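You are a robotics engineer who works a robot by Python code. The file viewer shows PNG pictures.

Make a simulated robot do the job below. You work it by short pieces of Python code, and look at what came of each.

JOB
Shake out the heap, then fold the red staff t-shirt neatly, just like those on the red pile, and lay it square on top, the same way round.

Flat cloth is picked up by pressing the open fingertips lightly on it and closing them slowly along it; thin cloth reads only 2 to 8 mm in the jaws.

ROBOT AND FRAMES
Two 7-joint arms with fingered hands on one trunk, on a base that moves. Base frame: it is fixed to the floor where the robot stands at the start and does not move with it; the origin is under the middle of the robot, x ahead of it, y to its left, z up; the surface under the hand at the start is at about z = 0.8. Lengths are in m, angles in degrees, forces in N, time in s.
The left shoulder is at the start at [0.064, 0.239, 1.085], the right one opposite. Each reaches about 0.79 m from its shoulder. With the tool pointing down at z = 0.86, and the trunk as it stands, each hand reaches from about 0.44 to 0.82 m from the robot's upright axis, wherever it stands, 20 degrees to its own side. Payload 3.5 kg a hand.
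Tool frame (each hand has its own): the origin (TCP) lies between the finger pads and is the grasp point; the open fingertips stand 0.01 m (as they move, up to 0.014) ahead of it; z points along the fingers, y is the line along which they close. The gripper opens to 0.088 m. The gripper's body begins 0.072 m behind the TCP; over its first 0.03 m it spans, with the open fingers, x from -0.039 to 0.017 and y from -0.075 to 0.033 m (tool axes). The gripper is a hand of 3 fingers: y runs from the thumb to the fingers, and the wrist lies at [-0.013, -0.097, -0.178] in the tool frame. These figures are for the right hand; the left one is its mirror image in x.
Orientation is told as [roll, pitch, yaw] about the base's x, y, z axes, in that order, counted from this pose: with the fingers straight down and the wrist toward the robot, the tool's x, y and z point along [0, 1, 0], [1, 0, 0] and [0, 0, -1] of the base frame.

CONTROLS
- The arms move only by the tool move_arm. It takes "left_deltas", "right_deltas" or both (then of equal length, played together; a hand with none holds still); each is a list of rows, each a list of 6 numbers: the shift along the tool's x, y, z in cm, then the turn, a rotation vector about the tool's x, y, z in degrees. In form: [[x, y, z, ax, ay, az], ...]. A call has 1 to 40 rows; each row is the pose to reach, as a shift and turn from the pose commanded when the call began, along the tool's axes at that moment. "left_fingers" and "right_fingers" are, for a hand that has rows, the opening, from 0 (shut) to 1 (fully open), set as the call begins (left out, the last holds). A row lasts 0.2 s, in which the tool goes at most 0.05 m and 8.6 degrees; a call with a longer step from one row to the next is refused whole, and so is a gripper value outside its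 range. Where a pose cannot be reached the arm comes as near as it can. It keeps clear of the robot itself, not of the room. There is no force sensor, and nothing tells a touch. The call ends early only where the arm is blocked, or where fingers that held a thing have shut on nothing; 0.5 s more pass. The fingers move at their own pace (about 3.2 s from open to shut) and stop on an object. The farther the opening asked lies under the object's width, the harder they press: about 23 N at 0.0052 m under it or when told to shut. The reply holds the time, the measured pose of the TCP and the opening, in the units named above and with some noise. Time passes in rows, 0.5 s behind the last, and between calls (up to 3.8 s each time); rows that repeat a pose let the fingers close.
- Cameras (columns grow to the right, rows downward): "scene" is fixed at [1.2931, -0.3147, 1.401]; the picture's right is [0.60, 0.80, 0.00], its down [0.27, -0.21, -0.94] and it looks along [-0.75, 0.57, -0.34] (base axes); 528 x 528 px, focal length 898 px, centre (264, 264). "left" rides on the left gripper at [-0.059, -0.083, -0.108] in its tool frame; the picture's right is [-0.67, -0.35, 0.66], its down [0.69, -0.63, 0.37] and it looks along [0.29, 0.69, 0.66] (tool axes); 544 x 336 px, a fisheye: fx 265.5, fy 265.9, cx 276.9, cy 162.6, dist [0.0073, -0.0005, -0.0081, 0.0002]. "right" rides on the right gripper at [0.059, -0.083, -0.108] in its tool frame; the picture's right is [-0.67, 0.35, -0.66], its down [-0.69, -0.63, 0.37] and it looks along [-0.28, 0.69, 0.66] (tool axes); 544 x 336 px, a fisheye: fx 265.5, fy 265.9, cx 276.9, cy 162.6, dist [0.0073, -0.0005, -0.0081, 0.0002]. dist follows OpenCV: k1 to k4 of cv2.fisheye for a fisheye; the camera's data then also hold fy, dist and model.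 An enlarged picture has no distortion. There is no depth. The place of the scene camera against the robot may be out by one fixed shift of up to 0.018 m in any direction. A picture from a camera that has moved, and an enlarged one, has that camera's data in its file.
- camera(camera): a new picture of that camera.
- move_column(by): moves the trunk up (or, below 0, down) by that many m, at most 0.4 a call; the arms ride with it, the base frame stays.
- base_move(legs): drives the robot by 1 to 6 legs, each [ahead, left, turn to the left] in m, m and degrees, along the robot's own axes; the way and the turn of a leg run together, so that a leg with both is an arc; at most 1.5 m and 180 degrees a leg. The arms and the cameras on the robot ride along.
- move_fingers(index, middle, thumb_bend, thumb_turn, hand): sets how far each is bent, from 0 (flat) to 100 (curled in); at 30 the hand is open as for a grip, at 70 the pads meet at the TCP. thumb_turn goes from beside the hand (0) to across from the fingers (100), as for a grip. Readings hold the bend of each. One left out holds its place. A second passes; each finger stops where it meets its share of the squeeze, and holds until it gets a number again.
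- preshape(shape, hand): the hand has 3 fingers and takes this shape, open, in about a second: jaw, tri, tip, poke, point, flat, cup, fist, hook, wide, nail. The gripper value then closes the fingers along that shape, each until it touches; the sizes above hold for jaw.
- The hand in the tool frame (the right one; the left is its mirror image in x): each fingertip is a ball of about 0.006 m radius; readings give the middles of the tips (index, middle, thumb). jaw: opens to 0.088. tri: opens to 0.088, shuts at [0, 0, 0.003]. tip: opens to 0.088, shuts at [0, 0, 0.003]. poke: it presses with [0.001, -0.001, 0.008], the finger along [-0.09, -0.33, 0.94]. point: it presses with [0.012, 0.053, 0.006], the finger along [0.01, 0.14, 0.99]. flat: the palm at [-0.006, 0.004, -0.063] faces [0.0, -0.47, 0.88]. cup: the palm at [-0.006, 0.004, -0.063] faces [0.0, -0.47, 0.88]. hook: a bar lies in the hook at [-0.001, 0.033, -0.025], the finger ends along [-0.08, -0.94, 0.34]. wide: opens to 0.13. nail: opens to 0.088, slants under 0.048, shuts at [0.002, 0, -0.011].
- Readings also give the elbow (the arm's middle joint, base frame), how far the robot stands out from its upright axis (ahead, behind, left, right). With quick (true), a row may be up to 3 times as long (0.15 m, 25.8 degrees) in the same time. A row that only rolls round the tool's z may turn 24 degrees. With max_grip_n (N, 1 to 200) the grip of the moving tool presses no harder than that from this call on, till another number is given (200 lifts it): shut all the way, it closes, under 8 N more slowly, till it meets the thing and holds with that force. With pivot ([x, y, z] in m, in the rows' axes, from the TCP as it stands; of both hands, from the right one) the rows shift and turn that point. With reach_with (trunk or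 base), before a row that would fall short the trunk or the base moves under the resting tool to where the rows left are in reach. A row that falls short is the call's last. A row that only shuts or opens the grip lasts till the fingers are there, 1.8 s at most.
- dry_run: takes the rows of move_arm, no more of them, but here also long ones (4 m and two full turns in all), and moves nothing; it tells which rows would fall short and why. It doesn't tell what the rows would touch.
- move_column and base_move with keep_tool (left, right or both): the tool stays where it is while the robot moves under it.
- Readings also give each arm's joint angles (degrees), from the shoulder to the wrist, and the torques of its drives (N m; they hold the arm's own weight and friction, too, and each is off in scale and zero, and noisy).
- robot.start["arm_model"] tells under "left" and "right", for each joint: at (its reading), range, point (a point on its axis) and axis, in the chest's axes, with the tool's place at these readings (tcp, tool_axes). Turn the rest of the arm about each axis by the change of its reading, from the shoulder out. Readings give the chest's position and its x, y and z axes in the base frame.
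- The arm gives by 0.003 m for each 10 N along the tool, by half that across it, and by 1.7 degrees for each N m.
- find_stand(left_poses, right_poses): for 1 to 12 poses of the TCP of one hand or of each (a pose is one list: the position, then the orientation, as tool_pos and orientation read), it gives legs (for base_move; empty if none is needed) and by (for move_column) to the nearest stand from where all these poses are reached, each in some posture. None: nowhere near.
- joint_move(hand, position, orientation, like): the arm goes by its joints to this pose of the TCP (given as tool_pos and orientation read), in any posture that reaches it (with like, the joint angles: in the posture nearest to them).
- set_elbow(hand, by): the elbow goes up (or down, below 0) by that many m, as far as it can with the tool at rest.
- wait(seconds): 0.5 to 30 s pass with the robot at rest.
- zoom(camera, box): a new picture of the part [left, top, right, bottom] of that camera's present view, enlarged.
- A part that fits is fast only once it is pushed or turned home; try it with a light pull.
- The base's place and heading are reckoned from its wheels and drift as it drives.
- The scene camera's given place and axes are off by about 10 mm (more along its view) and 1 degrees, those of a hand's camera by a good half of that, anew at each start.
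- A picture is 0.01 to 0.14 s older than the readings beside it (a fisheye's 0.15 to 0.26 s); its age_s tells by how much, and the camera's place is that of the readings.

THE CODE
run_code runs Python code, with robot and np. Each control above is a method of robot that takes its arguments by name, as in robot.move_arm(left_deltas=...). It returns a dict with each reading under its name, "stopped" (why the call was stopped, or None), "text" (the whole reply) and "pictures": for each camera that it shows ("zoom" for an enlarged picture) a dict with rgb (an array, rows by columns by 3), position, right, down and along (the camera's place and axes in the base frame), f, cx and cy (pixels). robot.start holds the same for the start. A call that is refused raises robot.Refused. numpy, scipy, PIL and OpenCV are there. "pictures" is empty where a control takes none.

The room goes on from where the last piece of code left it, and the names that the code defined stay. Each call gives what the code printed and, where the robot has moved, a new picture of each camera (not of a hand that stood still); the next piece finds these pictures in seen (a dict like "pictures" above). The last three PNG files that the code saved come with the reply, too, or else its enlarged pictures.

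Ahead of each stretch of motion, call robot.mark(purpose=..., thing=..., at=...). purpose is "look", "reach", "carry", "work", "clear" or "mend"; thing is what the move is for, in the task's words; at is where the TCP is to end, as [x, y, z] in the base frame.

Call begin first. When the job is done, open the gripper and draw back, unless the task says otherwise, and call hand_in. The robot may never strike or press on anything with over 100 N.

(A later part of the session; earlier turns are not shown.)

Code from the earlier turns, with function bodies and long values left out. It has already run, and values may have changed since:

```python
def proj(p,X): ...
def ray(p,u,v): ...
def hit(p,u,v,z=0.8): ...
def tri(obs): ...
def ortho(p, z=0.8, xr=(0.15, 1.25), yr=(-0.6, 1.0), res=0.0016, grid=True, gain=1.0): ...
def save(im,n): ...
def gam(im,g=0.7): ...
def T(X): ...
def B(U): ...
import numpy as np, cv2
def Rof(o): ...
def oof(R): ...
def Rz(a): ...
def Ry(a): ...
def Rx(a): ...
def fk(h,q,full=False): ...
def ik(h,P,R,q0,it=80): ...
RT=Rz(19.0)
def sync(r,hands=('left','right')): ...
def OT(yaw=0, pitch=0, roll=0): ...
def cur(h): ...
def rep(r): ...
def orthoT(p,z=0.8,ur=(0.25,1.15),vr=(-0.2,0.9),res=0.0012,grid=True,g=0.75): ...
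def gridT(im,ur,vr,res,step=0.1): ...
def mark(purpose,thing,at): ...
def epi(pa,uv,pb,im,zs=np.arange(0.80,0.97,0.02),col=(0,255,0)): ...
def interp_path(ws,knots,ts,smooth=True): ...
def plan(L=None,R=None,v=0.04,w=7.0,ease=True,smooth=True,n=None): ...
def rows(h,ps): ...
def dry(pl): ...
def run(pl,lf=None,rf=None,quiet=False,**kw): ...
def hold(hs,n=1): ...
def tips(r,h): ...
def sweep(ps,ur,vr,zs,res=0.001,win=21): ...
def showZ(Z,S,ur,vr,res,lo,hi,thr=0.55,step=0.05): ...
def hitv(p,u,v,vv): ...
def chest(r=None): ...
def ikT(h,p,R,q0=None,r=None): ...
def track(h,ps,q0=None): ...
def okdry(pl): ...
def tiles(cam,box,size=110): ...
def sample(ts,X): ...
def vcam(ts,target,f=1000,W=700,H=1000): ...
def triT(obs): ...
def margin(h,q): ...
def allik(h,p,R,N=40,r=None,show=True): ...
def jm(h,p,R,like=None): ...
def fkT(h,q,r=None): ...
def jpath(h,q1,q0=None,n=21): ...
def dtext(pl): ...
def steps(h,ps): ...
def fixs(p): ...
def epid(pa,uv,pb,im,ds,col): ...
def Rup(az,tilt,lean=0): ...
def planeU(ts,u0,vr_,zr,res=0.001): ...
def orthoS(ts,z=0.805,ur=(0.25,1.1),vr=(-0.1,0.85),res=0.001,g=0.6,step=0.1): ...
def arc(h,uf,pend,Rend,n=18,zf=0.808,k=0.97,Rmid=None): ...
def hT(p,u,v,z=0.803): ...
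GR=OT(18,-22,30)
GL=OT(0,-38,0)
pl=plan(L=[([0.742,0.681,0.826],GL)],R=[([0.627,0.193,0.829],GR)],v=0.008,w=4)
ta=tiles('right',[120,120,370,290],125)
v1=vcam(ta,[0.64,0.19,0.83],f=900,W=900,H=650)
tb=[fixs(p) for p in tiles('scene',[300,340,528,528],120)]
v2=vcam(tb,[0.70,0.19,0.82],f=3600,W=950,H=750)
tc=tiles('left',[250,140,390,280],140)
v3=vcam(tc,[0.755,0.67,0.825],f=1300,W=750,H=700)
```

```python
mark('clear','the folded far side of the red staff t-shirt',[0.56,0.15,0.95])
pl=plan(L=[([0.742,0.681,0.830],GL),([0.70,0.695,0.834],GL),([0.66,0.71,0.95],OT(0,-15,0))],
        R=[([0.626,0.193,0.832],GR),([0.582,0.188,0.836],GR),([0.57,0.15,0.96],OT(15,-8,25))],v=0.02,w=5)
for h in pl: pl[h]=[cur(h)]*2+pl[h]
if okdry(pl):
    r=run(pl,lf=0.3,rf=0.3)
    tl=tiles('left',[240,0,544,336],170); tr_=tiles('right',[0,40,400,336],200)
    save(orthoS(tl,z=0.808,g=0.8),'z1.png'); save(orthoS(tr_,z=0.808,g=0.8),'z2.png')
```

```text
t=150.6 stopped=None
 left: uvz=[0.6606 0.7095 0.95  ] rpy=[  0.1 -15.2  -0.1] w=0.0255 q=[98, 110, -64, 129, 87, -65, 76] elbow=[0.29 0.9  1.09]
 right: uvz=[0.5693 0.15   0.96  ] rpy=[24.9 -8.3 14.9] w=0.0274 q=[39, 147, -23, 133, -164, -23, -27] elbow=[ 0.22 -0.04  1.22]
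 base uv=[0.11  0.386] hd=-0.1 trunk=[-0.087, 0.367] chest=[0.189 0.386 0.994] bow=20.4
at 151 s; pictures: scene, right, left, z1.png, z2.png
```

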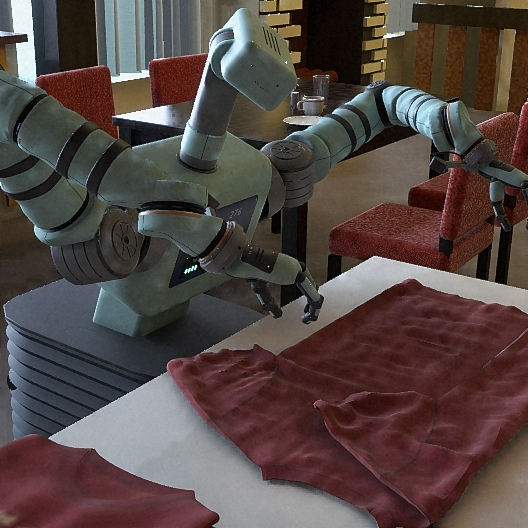

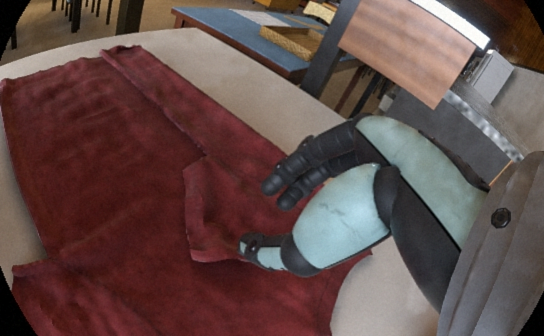

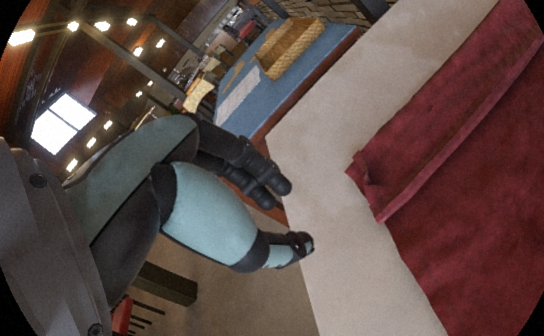

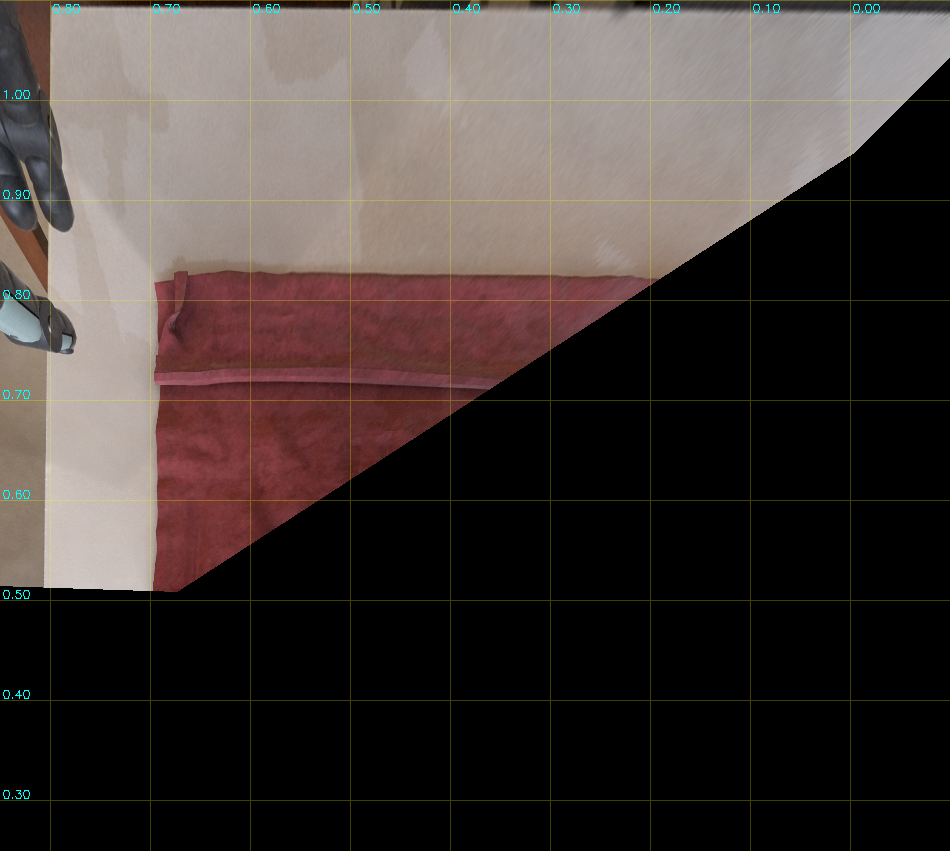

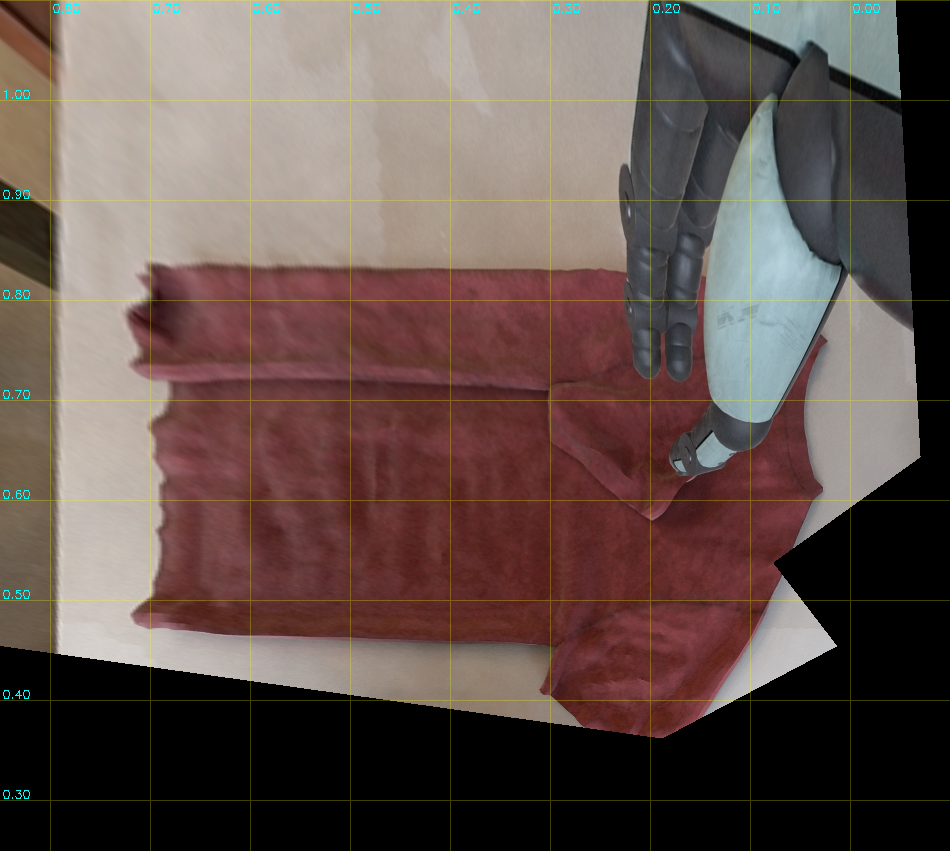

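```python
def pose(p,R): return [float(x) for x in B(p)]+[float(x) for x in oof(RT@R)]
Lp=[pose([0.48,0.675,0.81],OT(0,0,0)),pose([0.66,0.675,0.83],OT(0,15,0))]
Rp=[pose([0.368,0.21,0.81],OT(0,0,0)),pose([0.55,0.21,0.99],OT(0,0,0)),pose([0.76,0.21,0.83],OT(0,5,0))]
f=robot.find_stand(left_poses=Lp,right_poses=Rp); print(f['text'])
def fake(u,v,chz=0.993,cu=0.081,bow=20.6):
    C=RT@Ry(bow); return {'chest axes':C.T.tolist(),'chest position':B([u+cu,v,chz]).tolist()}
for ub,(chz,cu,bow) in [(-0.05,(0.993,0.081,20.6)),(-0.08,(0.993,0.081,20.6)),(-0.03,(1.087,0.04,12.6))]:
    rr=fake(ub,0.40,chz,cu,bow); print('base',ub,chz)
    for p,o in [([0.368,0.21,0.81],(0,0,0)),([0.76,0.21,0.83],(0,5,0)),([0.76,0.21,0.83],(0,20,0))]:
        q,e=ikT('right',np.array(p),OT(*o),[90,60,-80,80,90,-60,60],rr); print('  R',p,o,q.round(),round(e,3))
    for p,o in [([0.48,0.675,0.81],(0,0,0)),([0.66,0.675,0.83],(0,25,0))]:
        q,e=ikT('left',np.array(p),OT(*o),[90,60,-80,80,90,-60,60],rr); print('  L',p,o,q.round(),round(e,3))
tb=[fixs(p) for p in tiles('scene',[150,325,290,430],140)]
v2=vcam(tb,[0.39,0.21,0.805],f=6000,W=900,H=600); save(gam(v2['rgb'],0.55),'z2.png')
tb=[fixs(p) for p in tiles('scene',[370,260,460,320],140)]
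v3=vcam(tb,[0.47,0.68,0.805],f=9000,W=900,H=600); save(gam(v3['rgb'],0.55),'z3.png')
```

```text
legs: [[0.0, 0.3, 0.0]]
by: 0.0
base -0.05 0.993
  R [0.368, 0.21, 0.81] (0, 0, 0) [ 95.  88. -73. 142.  83. -99. 127.] 0.11
  R [0.76, 0.21, 0.83] (0, 5, 0) [109.  31. -74.  22. 101. -71.  36.] 0.0
  R [0.76, 0.21, 0.83] (0, 20, 0) [112.  22. -72.   4. 111. -85.  29.] 0.041
  L [0.48, 0.675, 0.81] (0, 0, 0) [ 95.  96. -78. 131.  78. -69.  90.] 0.0
  L [0.66, 0.675, 0.83] (0, 25, 0) [107.  53. -80.  49. 123. -94.  48.] 0.0
base -0.08 0.993
  R [0.368, 0.21, 0.81] (0, 0, 0) [ 99.  85. -78. 142.  82. -95. 123.] 0.058
  R [0.76, 0.21, 0.83] (0, 5, 0) [110.  26. -75.  11. 103. -66.  29.] 0.022
  R [0.76, 0.21, 0.83] (0, 20, 0) [112.  23. -73.   4. 110. -81.  29.] 0.066
  L [0.48, 0.675, 0.81] (0, 0, 0) [ 95.  92. -79. 124.  79. -69.  87.] 0.0
  L [0.66, 0.675, 0.83] (0, 25, 0) [109.  39. -78.  20. 123. -96.  34.] 0.0
base -0.03 1.087
  R [0.368, 0.21, 0.81] (0, 0, 0) [ 79.  74. -90. 142.  56. -93. 130.] 0.03
  R [0.76, 0.21, 0.83] (0, 5, 0) [ 94.  21. -76.  11. 100. -56.  27.] 0.021
  R [0.76, 0.21, 0.83] (0, 20, 0) [ 96.  18. -77.   4. 111. -71.  26.] 0.063
  L [0.48, 0.675, 0.81] (0, 0, 0) [ 78.  83. -85. 122.  57. -61.  96.] 0.0
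  L [0.66, 0.675, 0.83] (0, 25, 0) [ 92.  38. -81.  29. 119. -83.  34.] 0.0
at 151 s; pictures: scene, z2.png, z3.png
```

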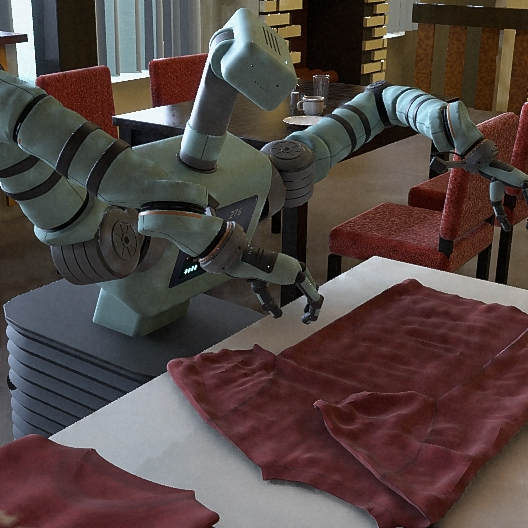

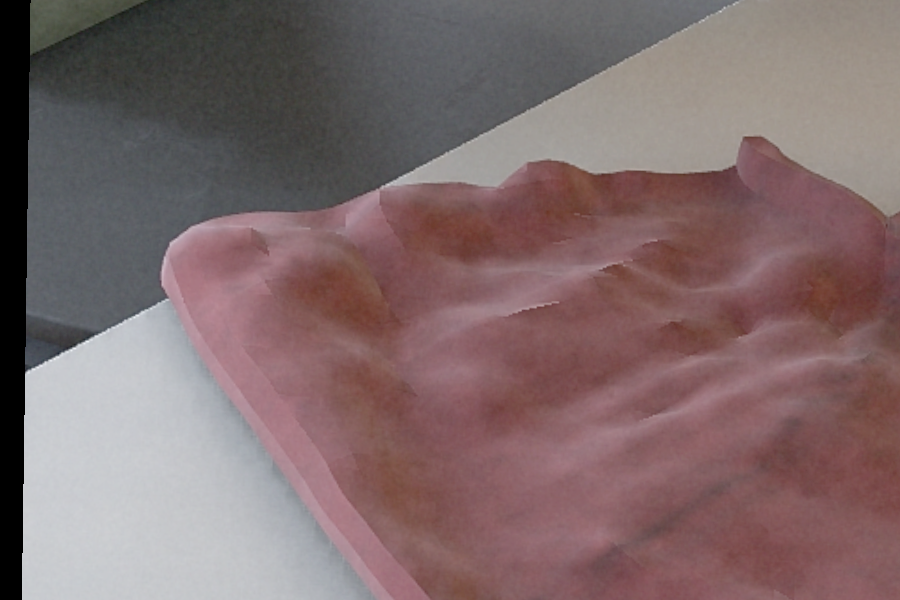

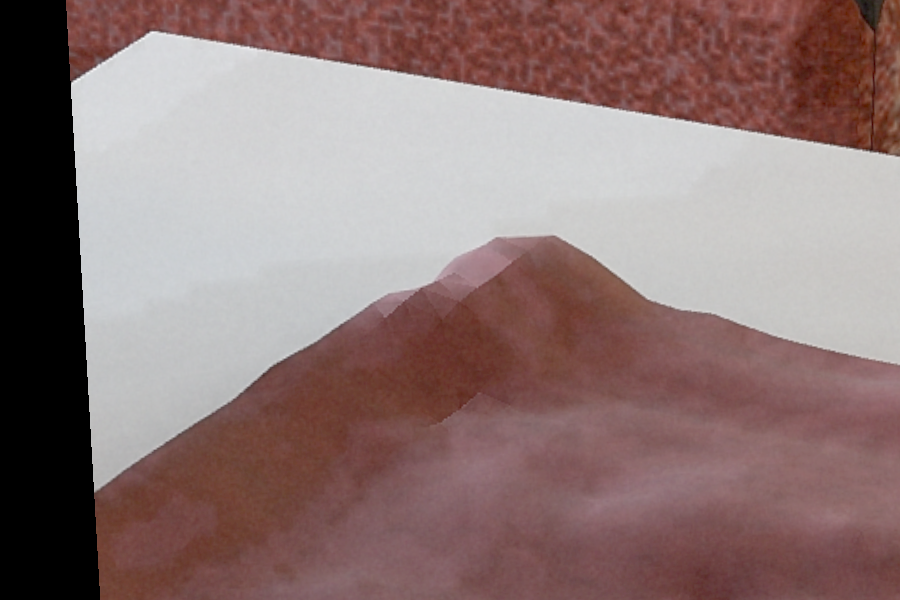

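```python
mark('reach','the near hem corner and sleeve of the red staff t-shirt',[0.368,0.21,0.81])
r=robot.base_move(legs=[[-0.25,0.02,0]]); sync(r); rep(r)
GR=OT(0,0,0); pR=np.array([0.365,0.205,0.90])
for like in ([95,85,-75,130,85,-85,115],[60,90,-30,130,100,-85,100],[100,85,-80,130,-140,85,-110]):
    q,e=ikT('right',pR,GR,like); P,dev,sink=jpath('right',q); print(q.round(),round(e,4),round(dev,3),round(sink,3),P[::4].round(2).tolist())
tl=tiles('left',[240,0,544,336],170); tr_=tiles('right',[0,40,400,336],200)
save(orthoS(tl,z=0.806,g=0.8),'z1.png'); save(orthoS(tr_,z=0.806,g=0.8),'z2.png')
```

```text
t=153.0 stopped=None
 left: uvz=[0.4181 0.7264 0.9494] rpy=[  0.1 -14.9  -0.4] w=0.0255 q=[98, 110, -64, 129, 88, -66, 76] elbow=[0.05 0.92 1.09]
 right: uvz=[0.3238 0.1677 0.9589] rpy=[25.  -7.9 14.6] w=0.0274 q=[39, 147, -22, 132, -164, -23, -27] elbow=[-0.02 -0.02  1.22]
 base uv=[-0.135  0.402] hd=-0.5 trunk=[-0.087, 0.367] chest=[-0.056  0.406  0.994] bow=20.4
[109.  86. -70. 135. 101. -94. 106.] 0.0 0.266 0.0 [[0.32, 0.17, 0.96], [0.32, 0.22, 1.1], [0.36, 0.14, 1.21], [0.44, 0.05, 1.15], [0.46, 0.1, 1.01], [0.36, 0.21, 0.9]]
[  85.   78.  -40.  134.  106. -113.  110.] 0.0004 0.28 0.0 [[0.32, 0.17, 0.96], [0.31, 0.24, 1.1], [0.35, 0.15, 1.22], [0.43, 0.05, 1.17], [0.46, 0.08, 1.01], [0.37, 0.2, 0.9]]
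[ 114.   87.  -76.  135. -135.   92. -128.] 0.0001 0.119 0.0 [[0.32, 0.17, 0.96], [0.38, 0.14, 1.0], [0.41, 0.12, 1.01], [0.43, 0.13, 0.98], [0.41, 0.17, 0.93], [0.36, 0.21, 0.9]]
at 153 s; pictures: scene, right, left, z1.png, z2.png
```

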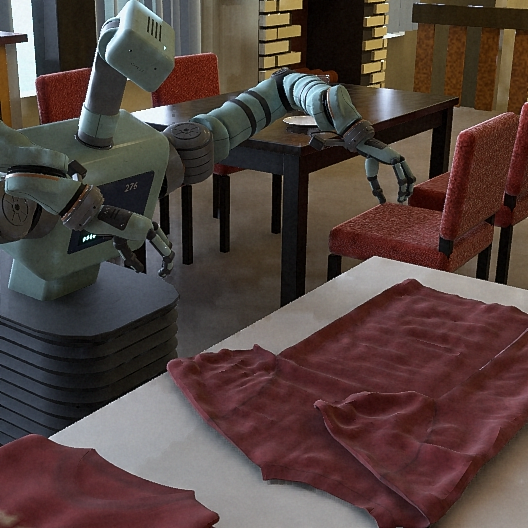

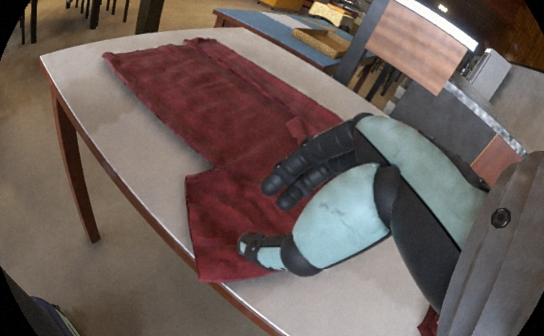

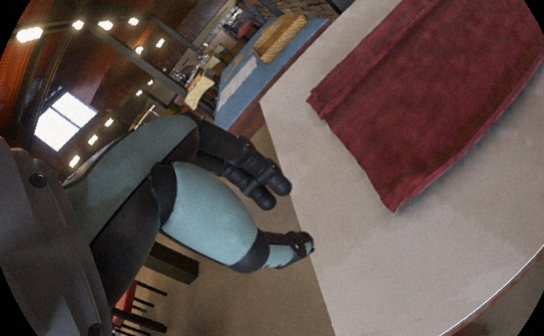

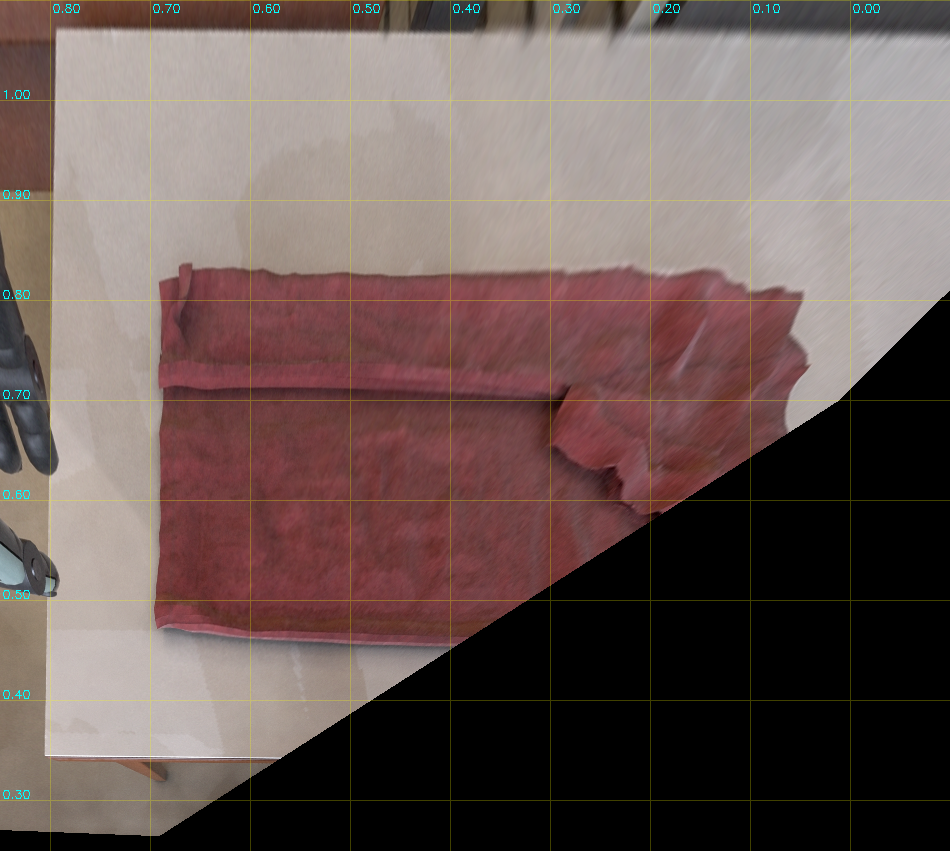

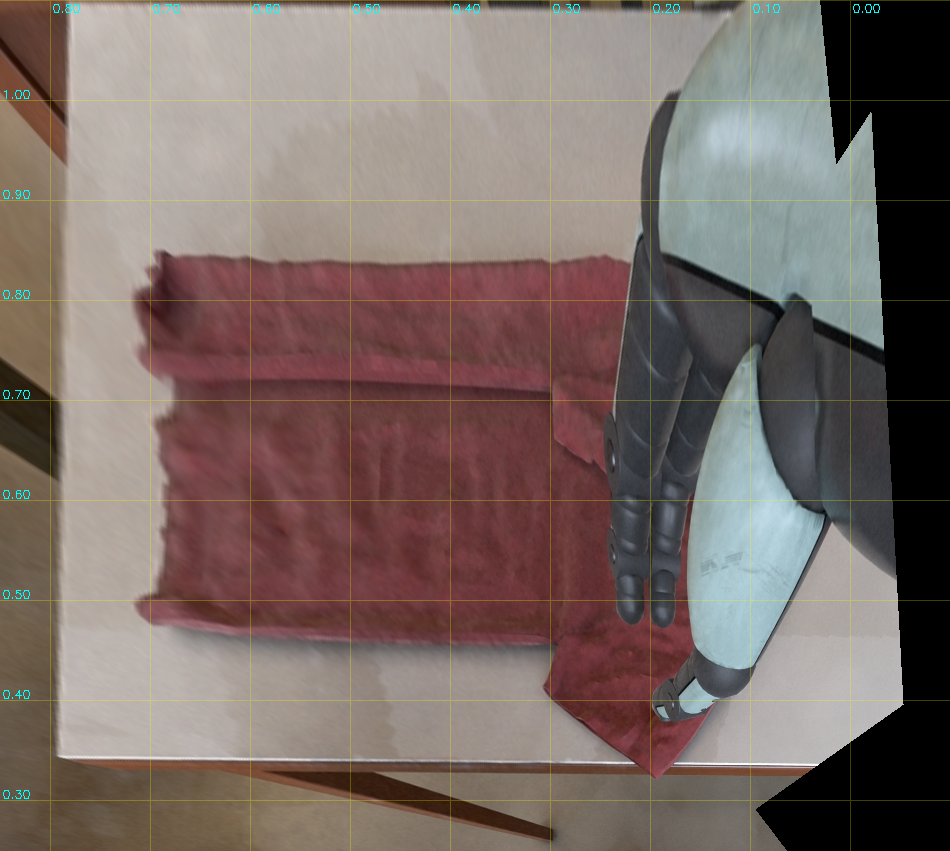

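```python
r=jm('right',np.array([0.345,0.197,0.875]),OT(0,0,0),like=[114,87,-76,135,-135,92,-128])
```

```text
t=155.4 stopped=None
 left: uvz=[0.4173 0.7264 0.9501] rpy=[  0.1 -14.9  -0.4] w=0.0255 q=[98, 110, -63, 129, 88, -66, 76] elbow=[0.05 0.92 1.09]
 right: uvz=[0.3443 0.1969 0.8749] rpy=[0.1 0.3 0.2] w=0.0274 q=[109, 91, -75, 142, -137, 90, -125] elbow=[ 0.14 -0.08  1.08]
 base uv=[-0.135  0.402] hd=-0.5 trunk=[-0.087, 0.367] chest=[-0.055  0.406  0.993] bow=20.5
at 155 s; pictures: scene, right
```

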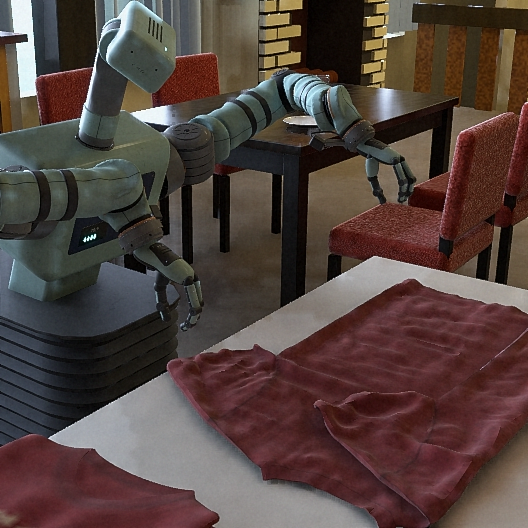

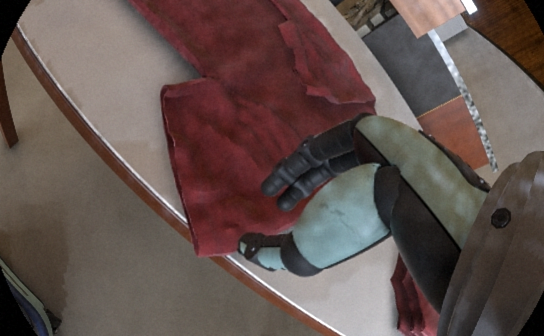

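```python
tr_old=tr_
ta=tiles('right',[150,190,290,300],140)
v1=vcam(ta,[0.335,0.2,0.805],f=1800,W=800,H=600); save(gam(v1['rgb'],0.7),'z1.png')
v0=vcam(tr_old,[0.335,0.2,0.805],f=1800,W=800,H=600); save(gam(v0['rgb'],0.7),'z2.png')
for o in [(0,0,0),(15,0,0),(15,5,0),(25,0,0)]:
    pl=plan(R=[([0.338,0.197,0.811],OT(*o))],v=0.02)
    print(o,track('right',pl['right'])[-1][0].round(),dtext(pl)['text'][:160])
```

```text
(0, 0, 0) [  98.   87.  -78.  142. -152.   88. -118.] every row is in reach
right fingertips at the last pose, as now bent (base frame): [[0.273, 0.308, 0.808], [0.277, 0.294, 0.808], [0.238, 0.29, 0.809]]
(15, 0, 0) [  97.   92.  -78.  142. -143.   71. -129.] every row is in reach
right fingertips at the last pose, as now bent (base frame): [[0.27, 0.311, 0.808], [0.277, 0.3, 0.808], [0.24, 0.286, 0.809]]
(15, 5, 0) [ 100.   90.  -79.  139. -136.   73. -134.] every row is in reach
right fingertips at the last pose, as now bent (base frame): [[0.269, 0.311, 0.807], [0.277, 0.3, 0.807], [0.24, 0.285, 0.811]]
(25, 0, 0) [  97.   95.  -79.  141. -135.   61. -139.] every row is in reach
right fingertips at the last pose, as now bent (base frame): [[0.267, 0.313, 0.808], [0.276, 0.303, 0.808], [0.242, 0.283, 0.809]]
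at 155 s; pictures: scene, z1.png, z2.png
```

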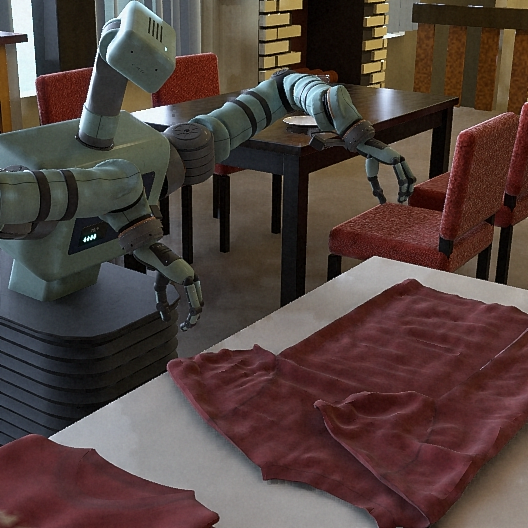

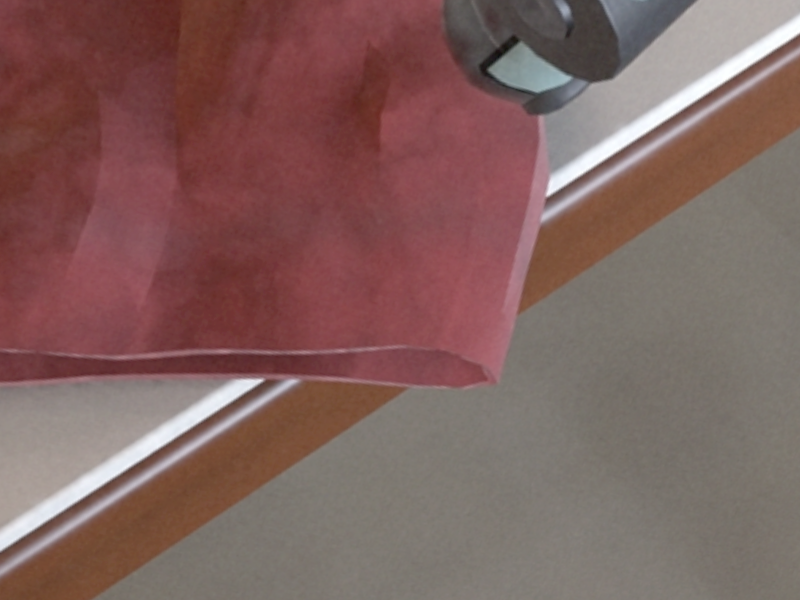

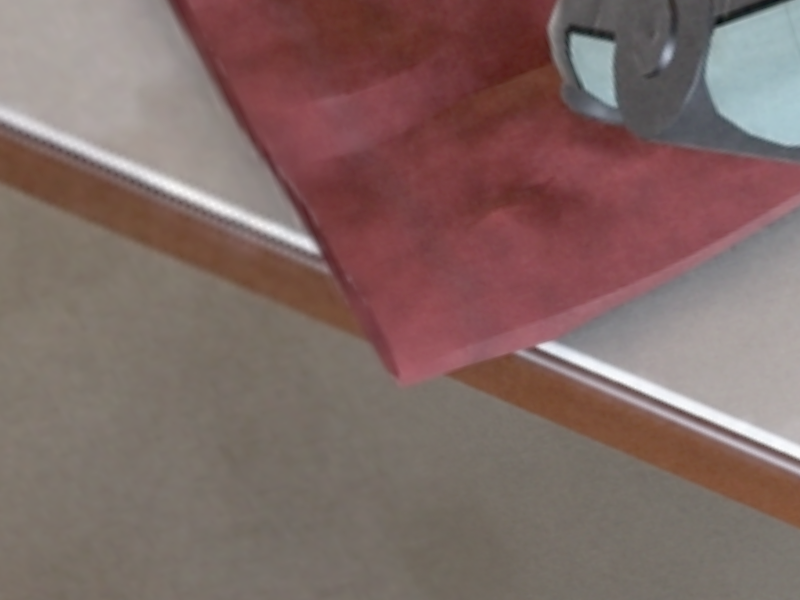

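```python
print('tip',triT([(v1,497,383),(v0,401,384)]))
# table edge: planes through the edge line in two views
def edge2(pa,a1,a2,pb,b1,b2):
    na=np.cross(ray(pa,*a1),ray(pa,*a2)); out=[]
    for b in (b1,b2):
        d=ray(pb,*b); t=(pa['position']-pb['position'])@na/(d@na); out.append(T(pb['position']+t*d).round(4))
    return out
print('edge',edge2(v1,(0,540),(800,25),v0,(0,110),(800,468)))
print([hT(v1,*uv,0.8) for uv in [(0,540),(800,25)]],[hT(v0,*uv,0.8) for uv in [(0,110),(800,468)]])
tl_old=tl
mark('reach','the near hem corner and sleeve of the red staff t-shirt',[0.338,0.197,0.811])
pl=plan(L=[([0.478,0.676,0.845],OT(0,0,0))],R=[([0.339,0.197,0.835],OT(5,0,0))],v=0.025,w=4)
if okdry(pl):
    r=run(pl,lf=0.42,rf=0.42); print(r['left_fingertips'],r['right_fingertips'])
    tc=tiles('left',[250,170,390,300],140)
    v3=vcam(tc,[0.478,0.68,0.81],f=1600,W=800,H=650); save(gam(v3['rgb'],0.7),'z1.png')
    v4=vcam(tl_old,[0.478,0.68,0.81],f=1600,W=800,H=650); save(gam(v4['rgb'],0.7),'z2.png')
```

```text
tip (array([0.3238, 0.1951, 0.7974]), array([0.0007, 0.0007]))
edge [array([0.4604, 0.4114, 0.5222]), array([0.299 , 0.1378, 0.8916])]
[array([0.3396, 0.2503, 0.8   ]), array([0.3381, 0.1353, 0.8   ])] [array([0.3412, 0.2788, 0.8   ]), array([0.3367, 0.1314, 0.8   ])]
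t=157.4 stopped=None
 left: uvz=[0.4779 0.6755 0.8453] rpy=[0.1 0.3 0. ] w=0.0347 q=[94, 85, -69, 112, 89, -76, 79] elbow=[0.17 0.89 1.04]
 right: uvz=[0.3394 0.1967 0.8351] rpy=[-0.2  0.   4.7] w=0.0361 q=[102, 91, -77, 144, -144, 83, -123] elbow=[ 0.14 -0.09  1.06]
 base uv=[-0.135  0.402] hd=-0.5 trunk=[-0.087, 0.367] chest=[-0.055  0.405  0.993] bow=20.6
[[-0.0053, 0.0239, 0.0042], [0.0095, 0.0238, 0.0023], [-0.0003, -0.0246, 0.0028]] [[0.005, 0.0241, 0.0024], [-0.0093, 0.0236, 0.0028], [-0.0003, -0.0251, 0.0018]]
at 157 s; pictures: scene, right, left, z1.png, z2.png
```

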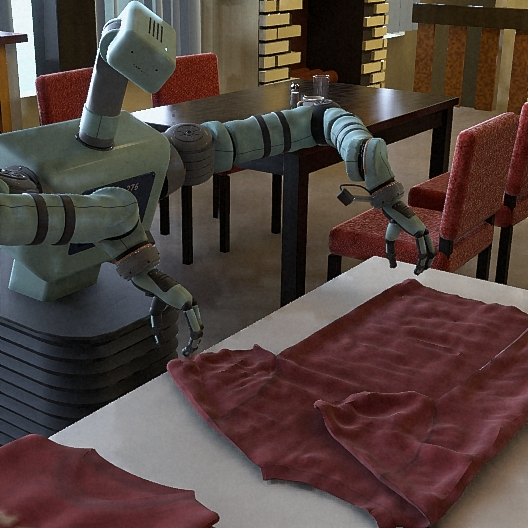

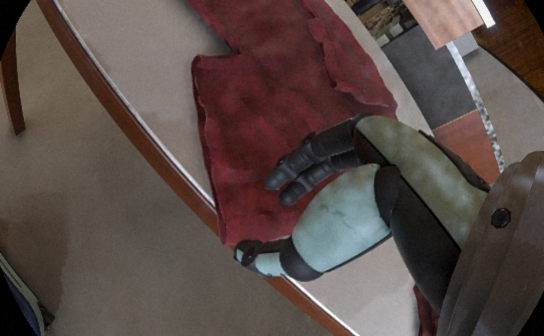

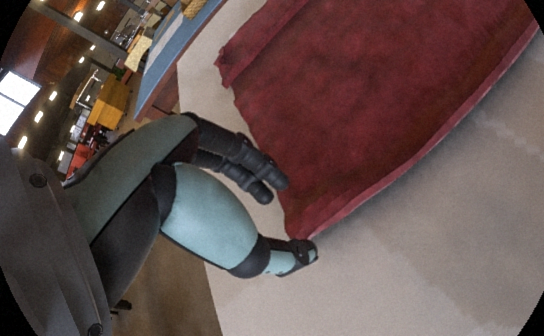

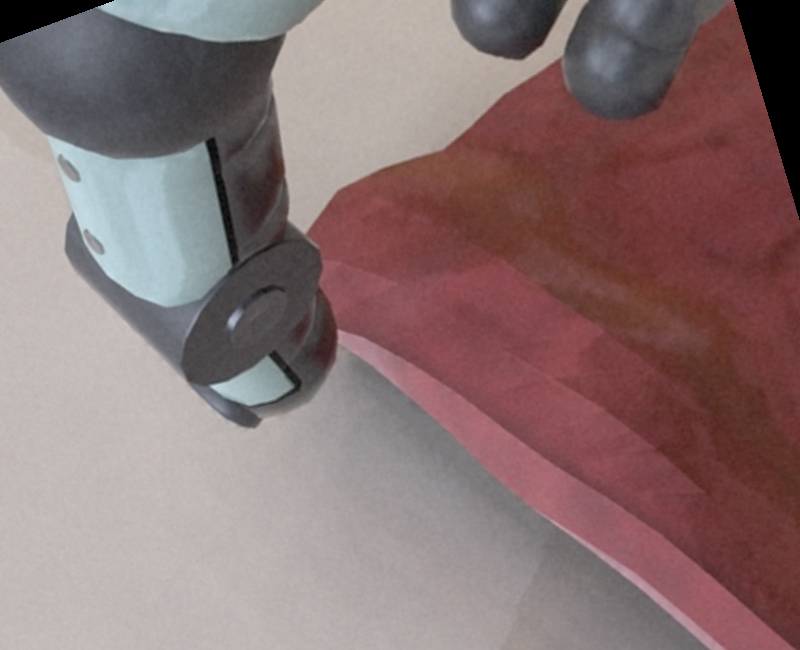

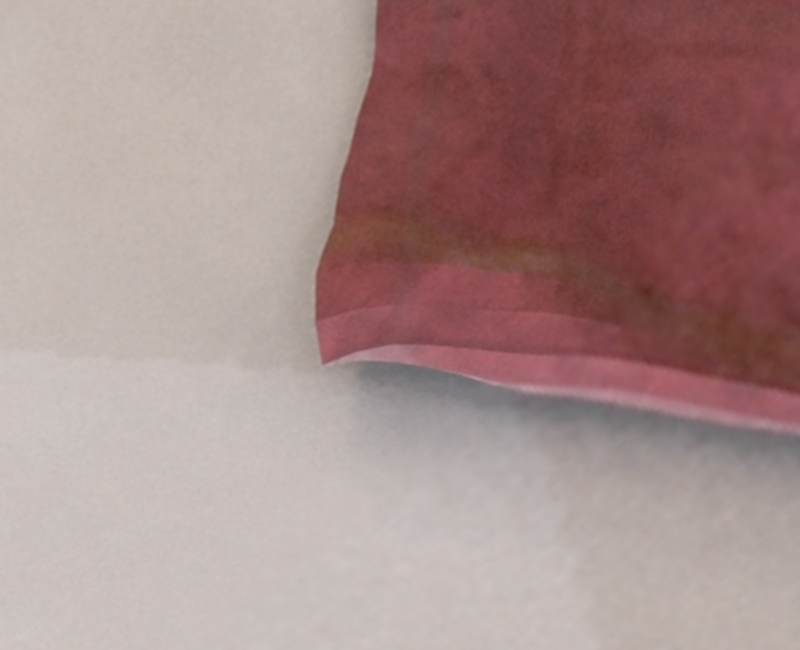

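```python
print(triT([(v3,545,516),(v4,500,385)]),triT([(v3,338,190),(v4,318,270)]))
def rd(r):
    for h in ('left','right'):
        print(h,'cmd',cur(h)[0].round(4),'meas',T(r[h+'_tool_pos']).round(4),'tips',T(tips(r,h)).round(4).tolist(),'w',r[h+'_gripper_width'],'tq',r[h+'_joint torques'])
rd(r)
pl=plan(L=[([0.479,0.673,0.8105],OT(0,0,0))],R=[([0.342,0.197,0.8105],OT(5,0,0))],v=0.008,w=4)
if okdry(pl):
    r=run(pl,quiet=True); rd(r)
    tc=tiles('left',[230,150,370,300],150)
    v3=vcam(tc,[0.478,0.675,0.81],f=1500,W=800,H=650); save(gam(v3['rgb'],0.7),'z1.png')
    ta=tiles('right',[190,150,330,300],150)
    v1=vcam(ta,[0.342,0.2,0.81],f=1500,W=800,H=650); save(gam(v1['rgb'],0.7),'z2.png')
    tb=[fixs(p) for p in tiles('scene',[140,330,228,400],140)]
    v2=vcam(tb,[0.35,0.2,0.815],f=9000,W=800,H=600); save(gam(v2['rgb'],0.55),'z3.png')
```

```text
(array([0.4816, 0.6608, 0.7861]), array([0.0016, 0.0016])) (array([0.4858, 0.6951, 0.8147]), array([0.0003, 0.0003]))
left cmd [0.478 0.676 0.845] meas [0.4779 0.6755 0.8453] tips [[0.5017, 0.6702, 0.841], [0.5017, 0.685, 0.8429], [0.4533, 0.6752, 0.8426]] w 0.0347 tq [8.62, 5.05, 9.2, -0.41, -0.23, 0.12, 0.15]
right cmd [0.339 0.197 0.835] meas [0.3394 0.1967 0.8351] tips [[0.363, 0.2037, 0.8327], [0.3637, 0.1894, 0.8323], [0.3144, 0.1943, 0.8333]] w 0.0361 tq [8.65, 3.35, 5.22, -1.74, -0.14, -0.35, -0.01]
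left cmd [0.479  0.673  0.8105] meas [0.4783 0.6728 0.8121] tips [[0.5022, 0.6675, 0.8079], [0.5021, 0.6823, 0.8098], [0.4537, 0.6725, 0.8093]] w 0.035 tq [6.83, 4.9, 7.02, -0.18, 0.15, -0.04, 0.09]
right cmd [0.342  0.197  0.8105] meas [0.3423 0.1968 0.8117] tips [[0.3659, 0.2037, 0.8093], [0.3666, 0.1894, 0.809], [0.3173, 0.1944, 0.8099]] w 0.0361 tq [7.8, 3.47, 4.68, -1.65, -0.15, -0.31, -0.02]
at 159 s; pictures: scene, right, left, z1.png, z2.png, z3.png
```

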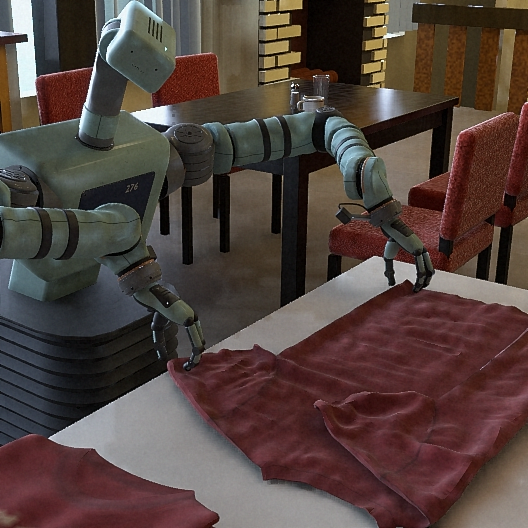

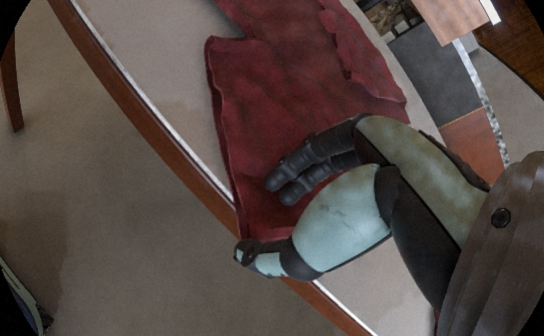

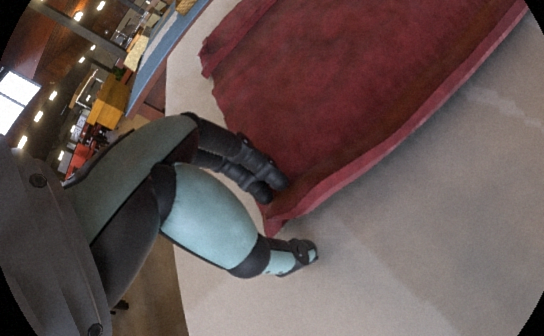

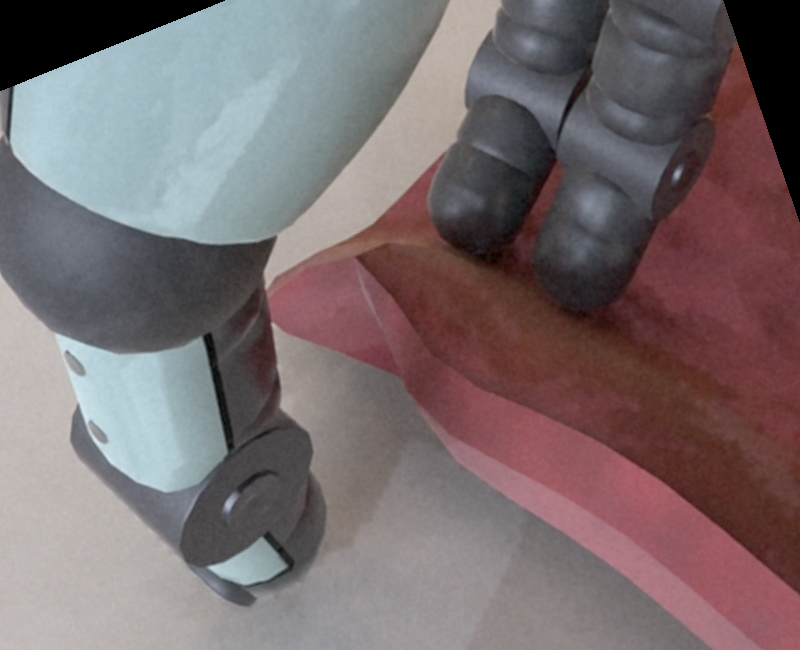

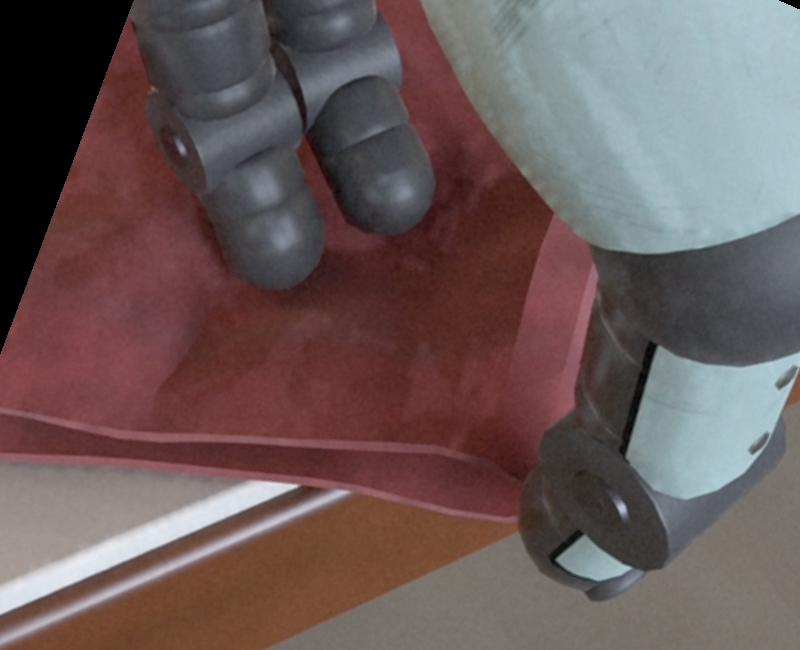

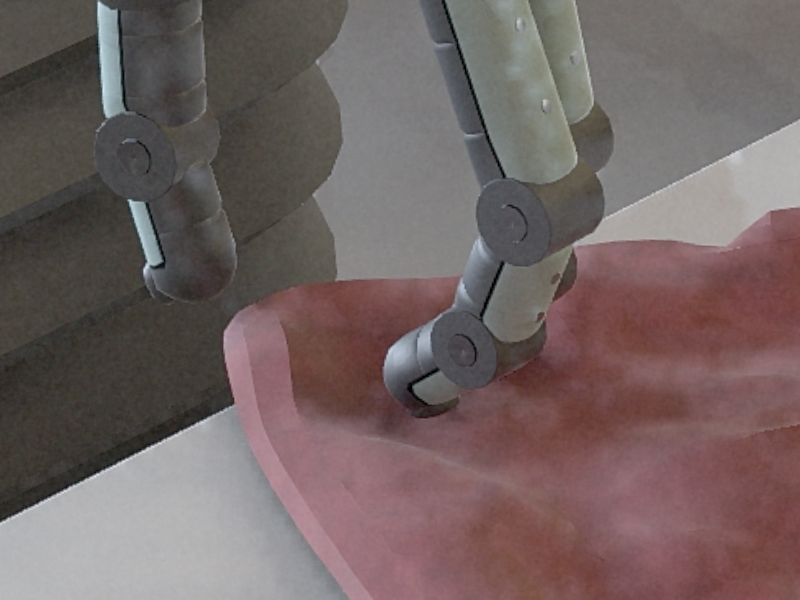

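```python
pl=plan(L=[([0.479,0.673,0.809],OT(0,0,0))],R=[([0.341,0.197,0.807],OT(7,-3,0))],v=0.008,w=4)
if okdry(pl):
    r=run(pl,quiet=True); rd(r)
    ta=tiles('right',[190,150,330,300],150)
    v1=vcam(ta,[0.342,0.2,0.81],f=1500,W=800,H=650); save(gam(v1['rgb'],0.7),'z2.png')
    tb=[fixs(p) for p in tiles('scene',[140,330,228,400],140)]
    v2=vcam(tb,[0.35,0.2,0.815],f=9000,W=800,H=600); save(gam(v2['rgb'],0.55),'z3.png')
```

```text
left cmd [0.479 0.673 0.809] meas [0.4783 0.6729 0.8113] tips [[0.5035, 0.6684, 0.8076], [0.5021, 0.6824, 0.809], [0.4537, 0.6726, 0.8085]] w 0.037 tq [6.8, 4.52, 6.04, -0.15, 0.37, -0.33, 0.08]
right cmd [0.341 0.197 0.807] meas [0.3416 0.1966 0.8096] tips [[0.3661, 0.2045, 0.8082], [0.3663, 0.1902, 0.8083], [0.3169, 0.1933, 0.8063]] w 0.0372 tq [5.75, 6.83, 3.42, -1.11, 0.31, 0.19, -0.01]
at 160 s; pictures: scene, right, z2.png, z3.png
```

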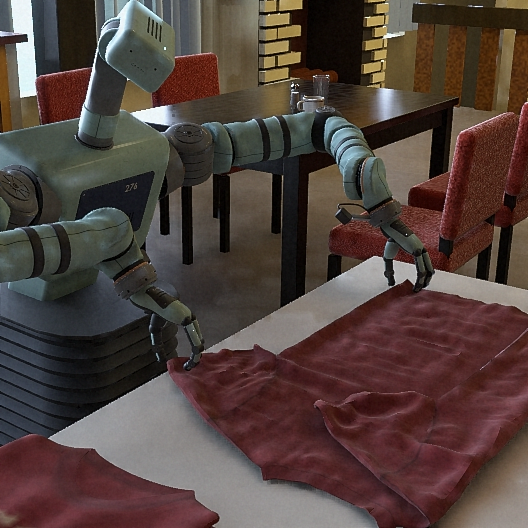

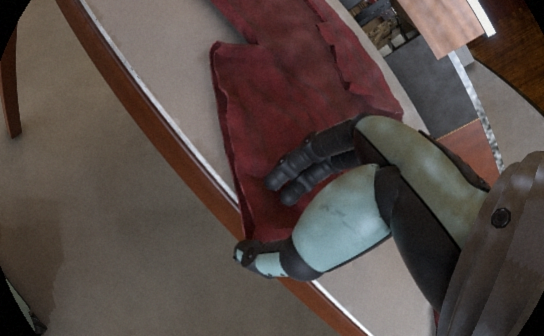

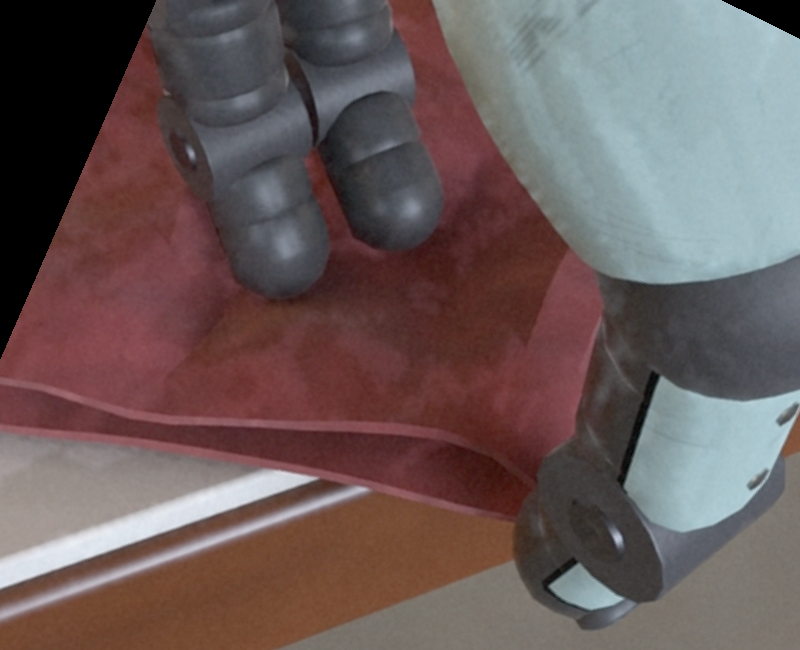

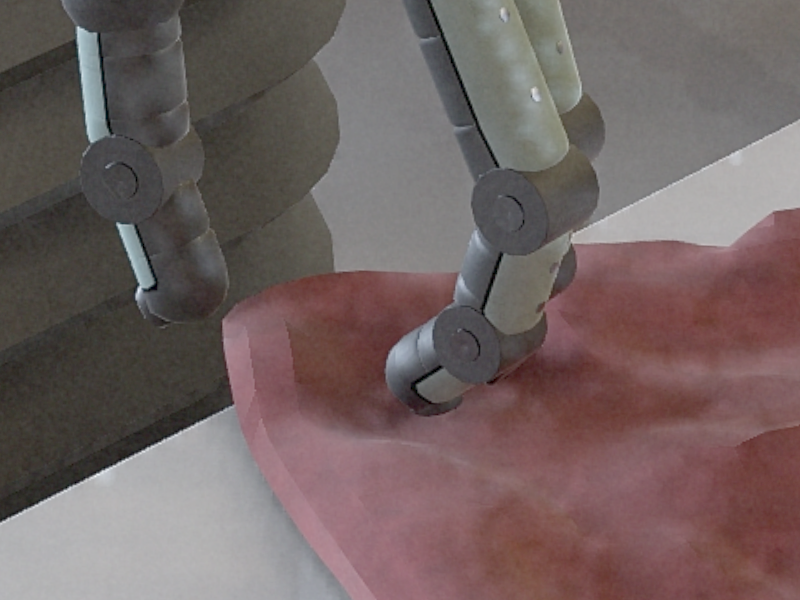

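```python
pl=plan(L=[([0.496,0.673,0.8095],OT(0,0,0))],R=[([0.358,0.199,0.8085],OT(7,0,0))],n=7,ease=False)
r=run(pl,lf=0.0,rf=0.0,quiet=True); rd(r)
```

```text
left cmd [0.496  0.673  0.8095] meas [0.4954 0.6731 0.8126] tips [[0.4992, 0.6672, 0.8093], [0.4976, 0.6823, 0.8085], [0.4865, 0.6731, 0.808]] w 0.0 tq [7.24, 3.69, 6.16, -0.25, 0.34, -0.08, 0.1]
right cmd [0.358  0.199  0.8085] meas [0.3586 0.1987 0.8118] tips [[0.362, 0.2045, 0.8082], [0.364, 0.1904, 0.8075], [0.3457, 0.1965, 0.809]] w 0.0025 tq [6.46, 5.21, 3.01, -1.13, 0.35, -0.01, -0.03]
at 162 s; pictures: scene, right, left
```

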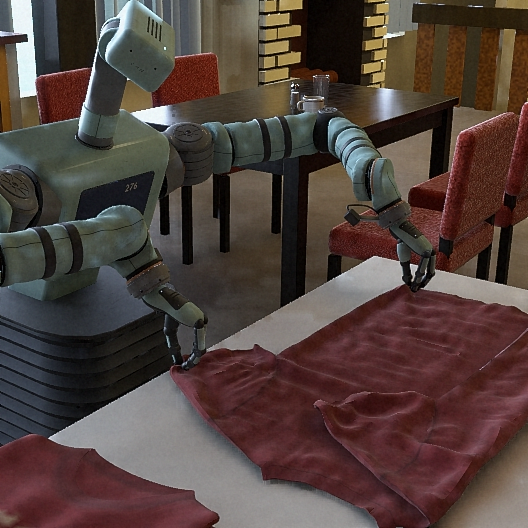

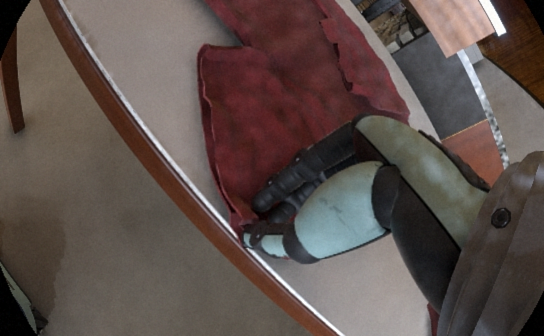

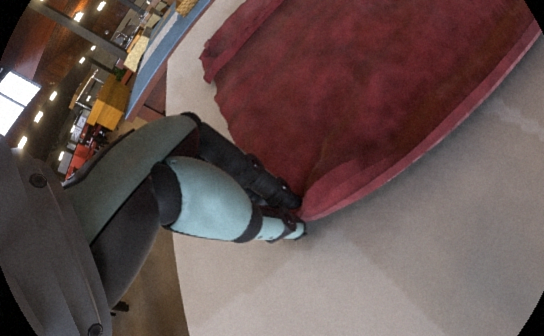

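```python
ta=tiles('right',[190,150,330,300],150)
v1=vcam(ta,[0.358,0.2,0.815],f=1500,W=800,H=650); save(gam(v1['rgb'],0.7),'z2.png')
tb=[fixs(p) for p in tiles('scene',[145,325,233,400],140)]
v2=vcam(tb,[0.36,0.2,0.815],f=9000,W=800,H=600); save(gam(v2['rgb'],0.55),'z3.png')
tc=tiles('left',[230,150,370,300],150)
v3=vcam(tc,[0.496,0.675,0.815],f=1500,W=800,H=650); save(gam(v3['rgb'],0.7),'z1.png')
```

```text
at 162 s; pictures: z2.png, z3.png, z1.png
```

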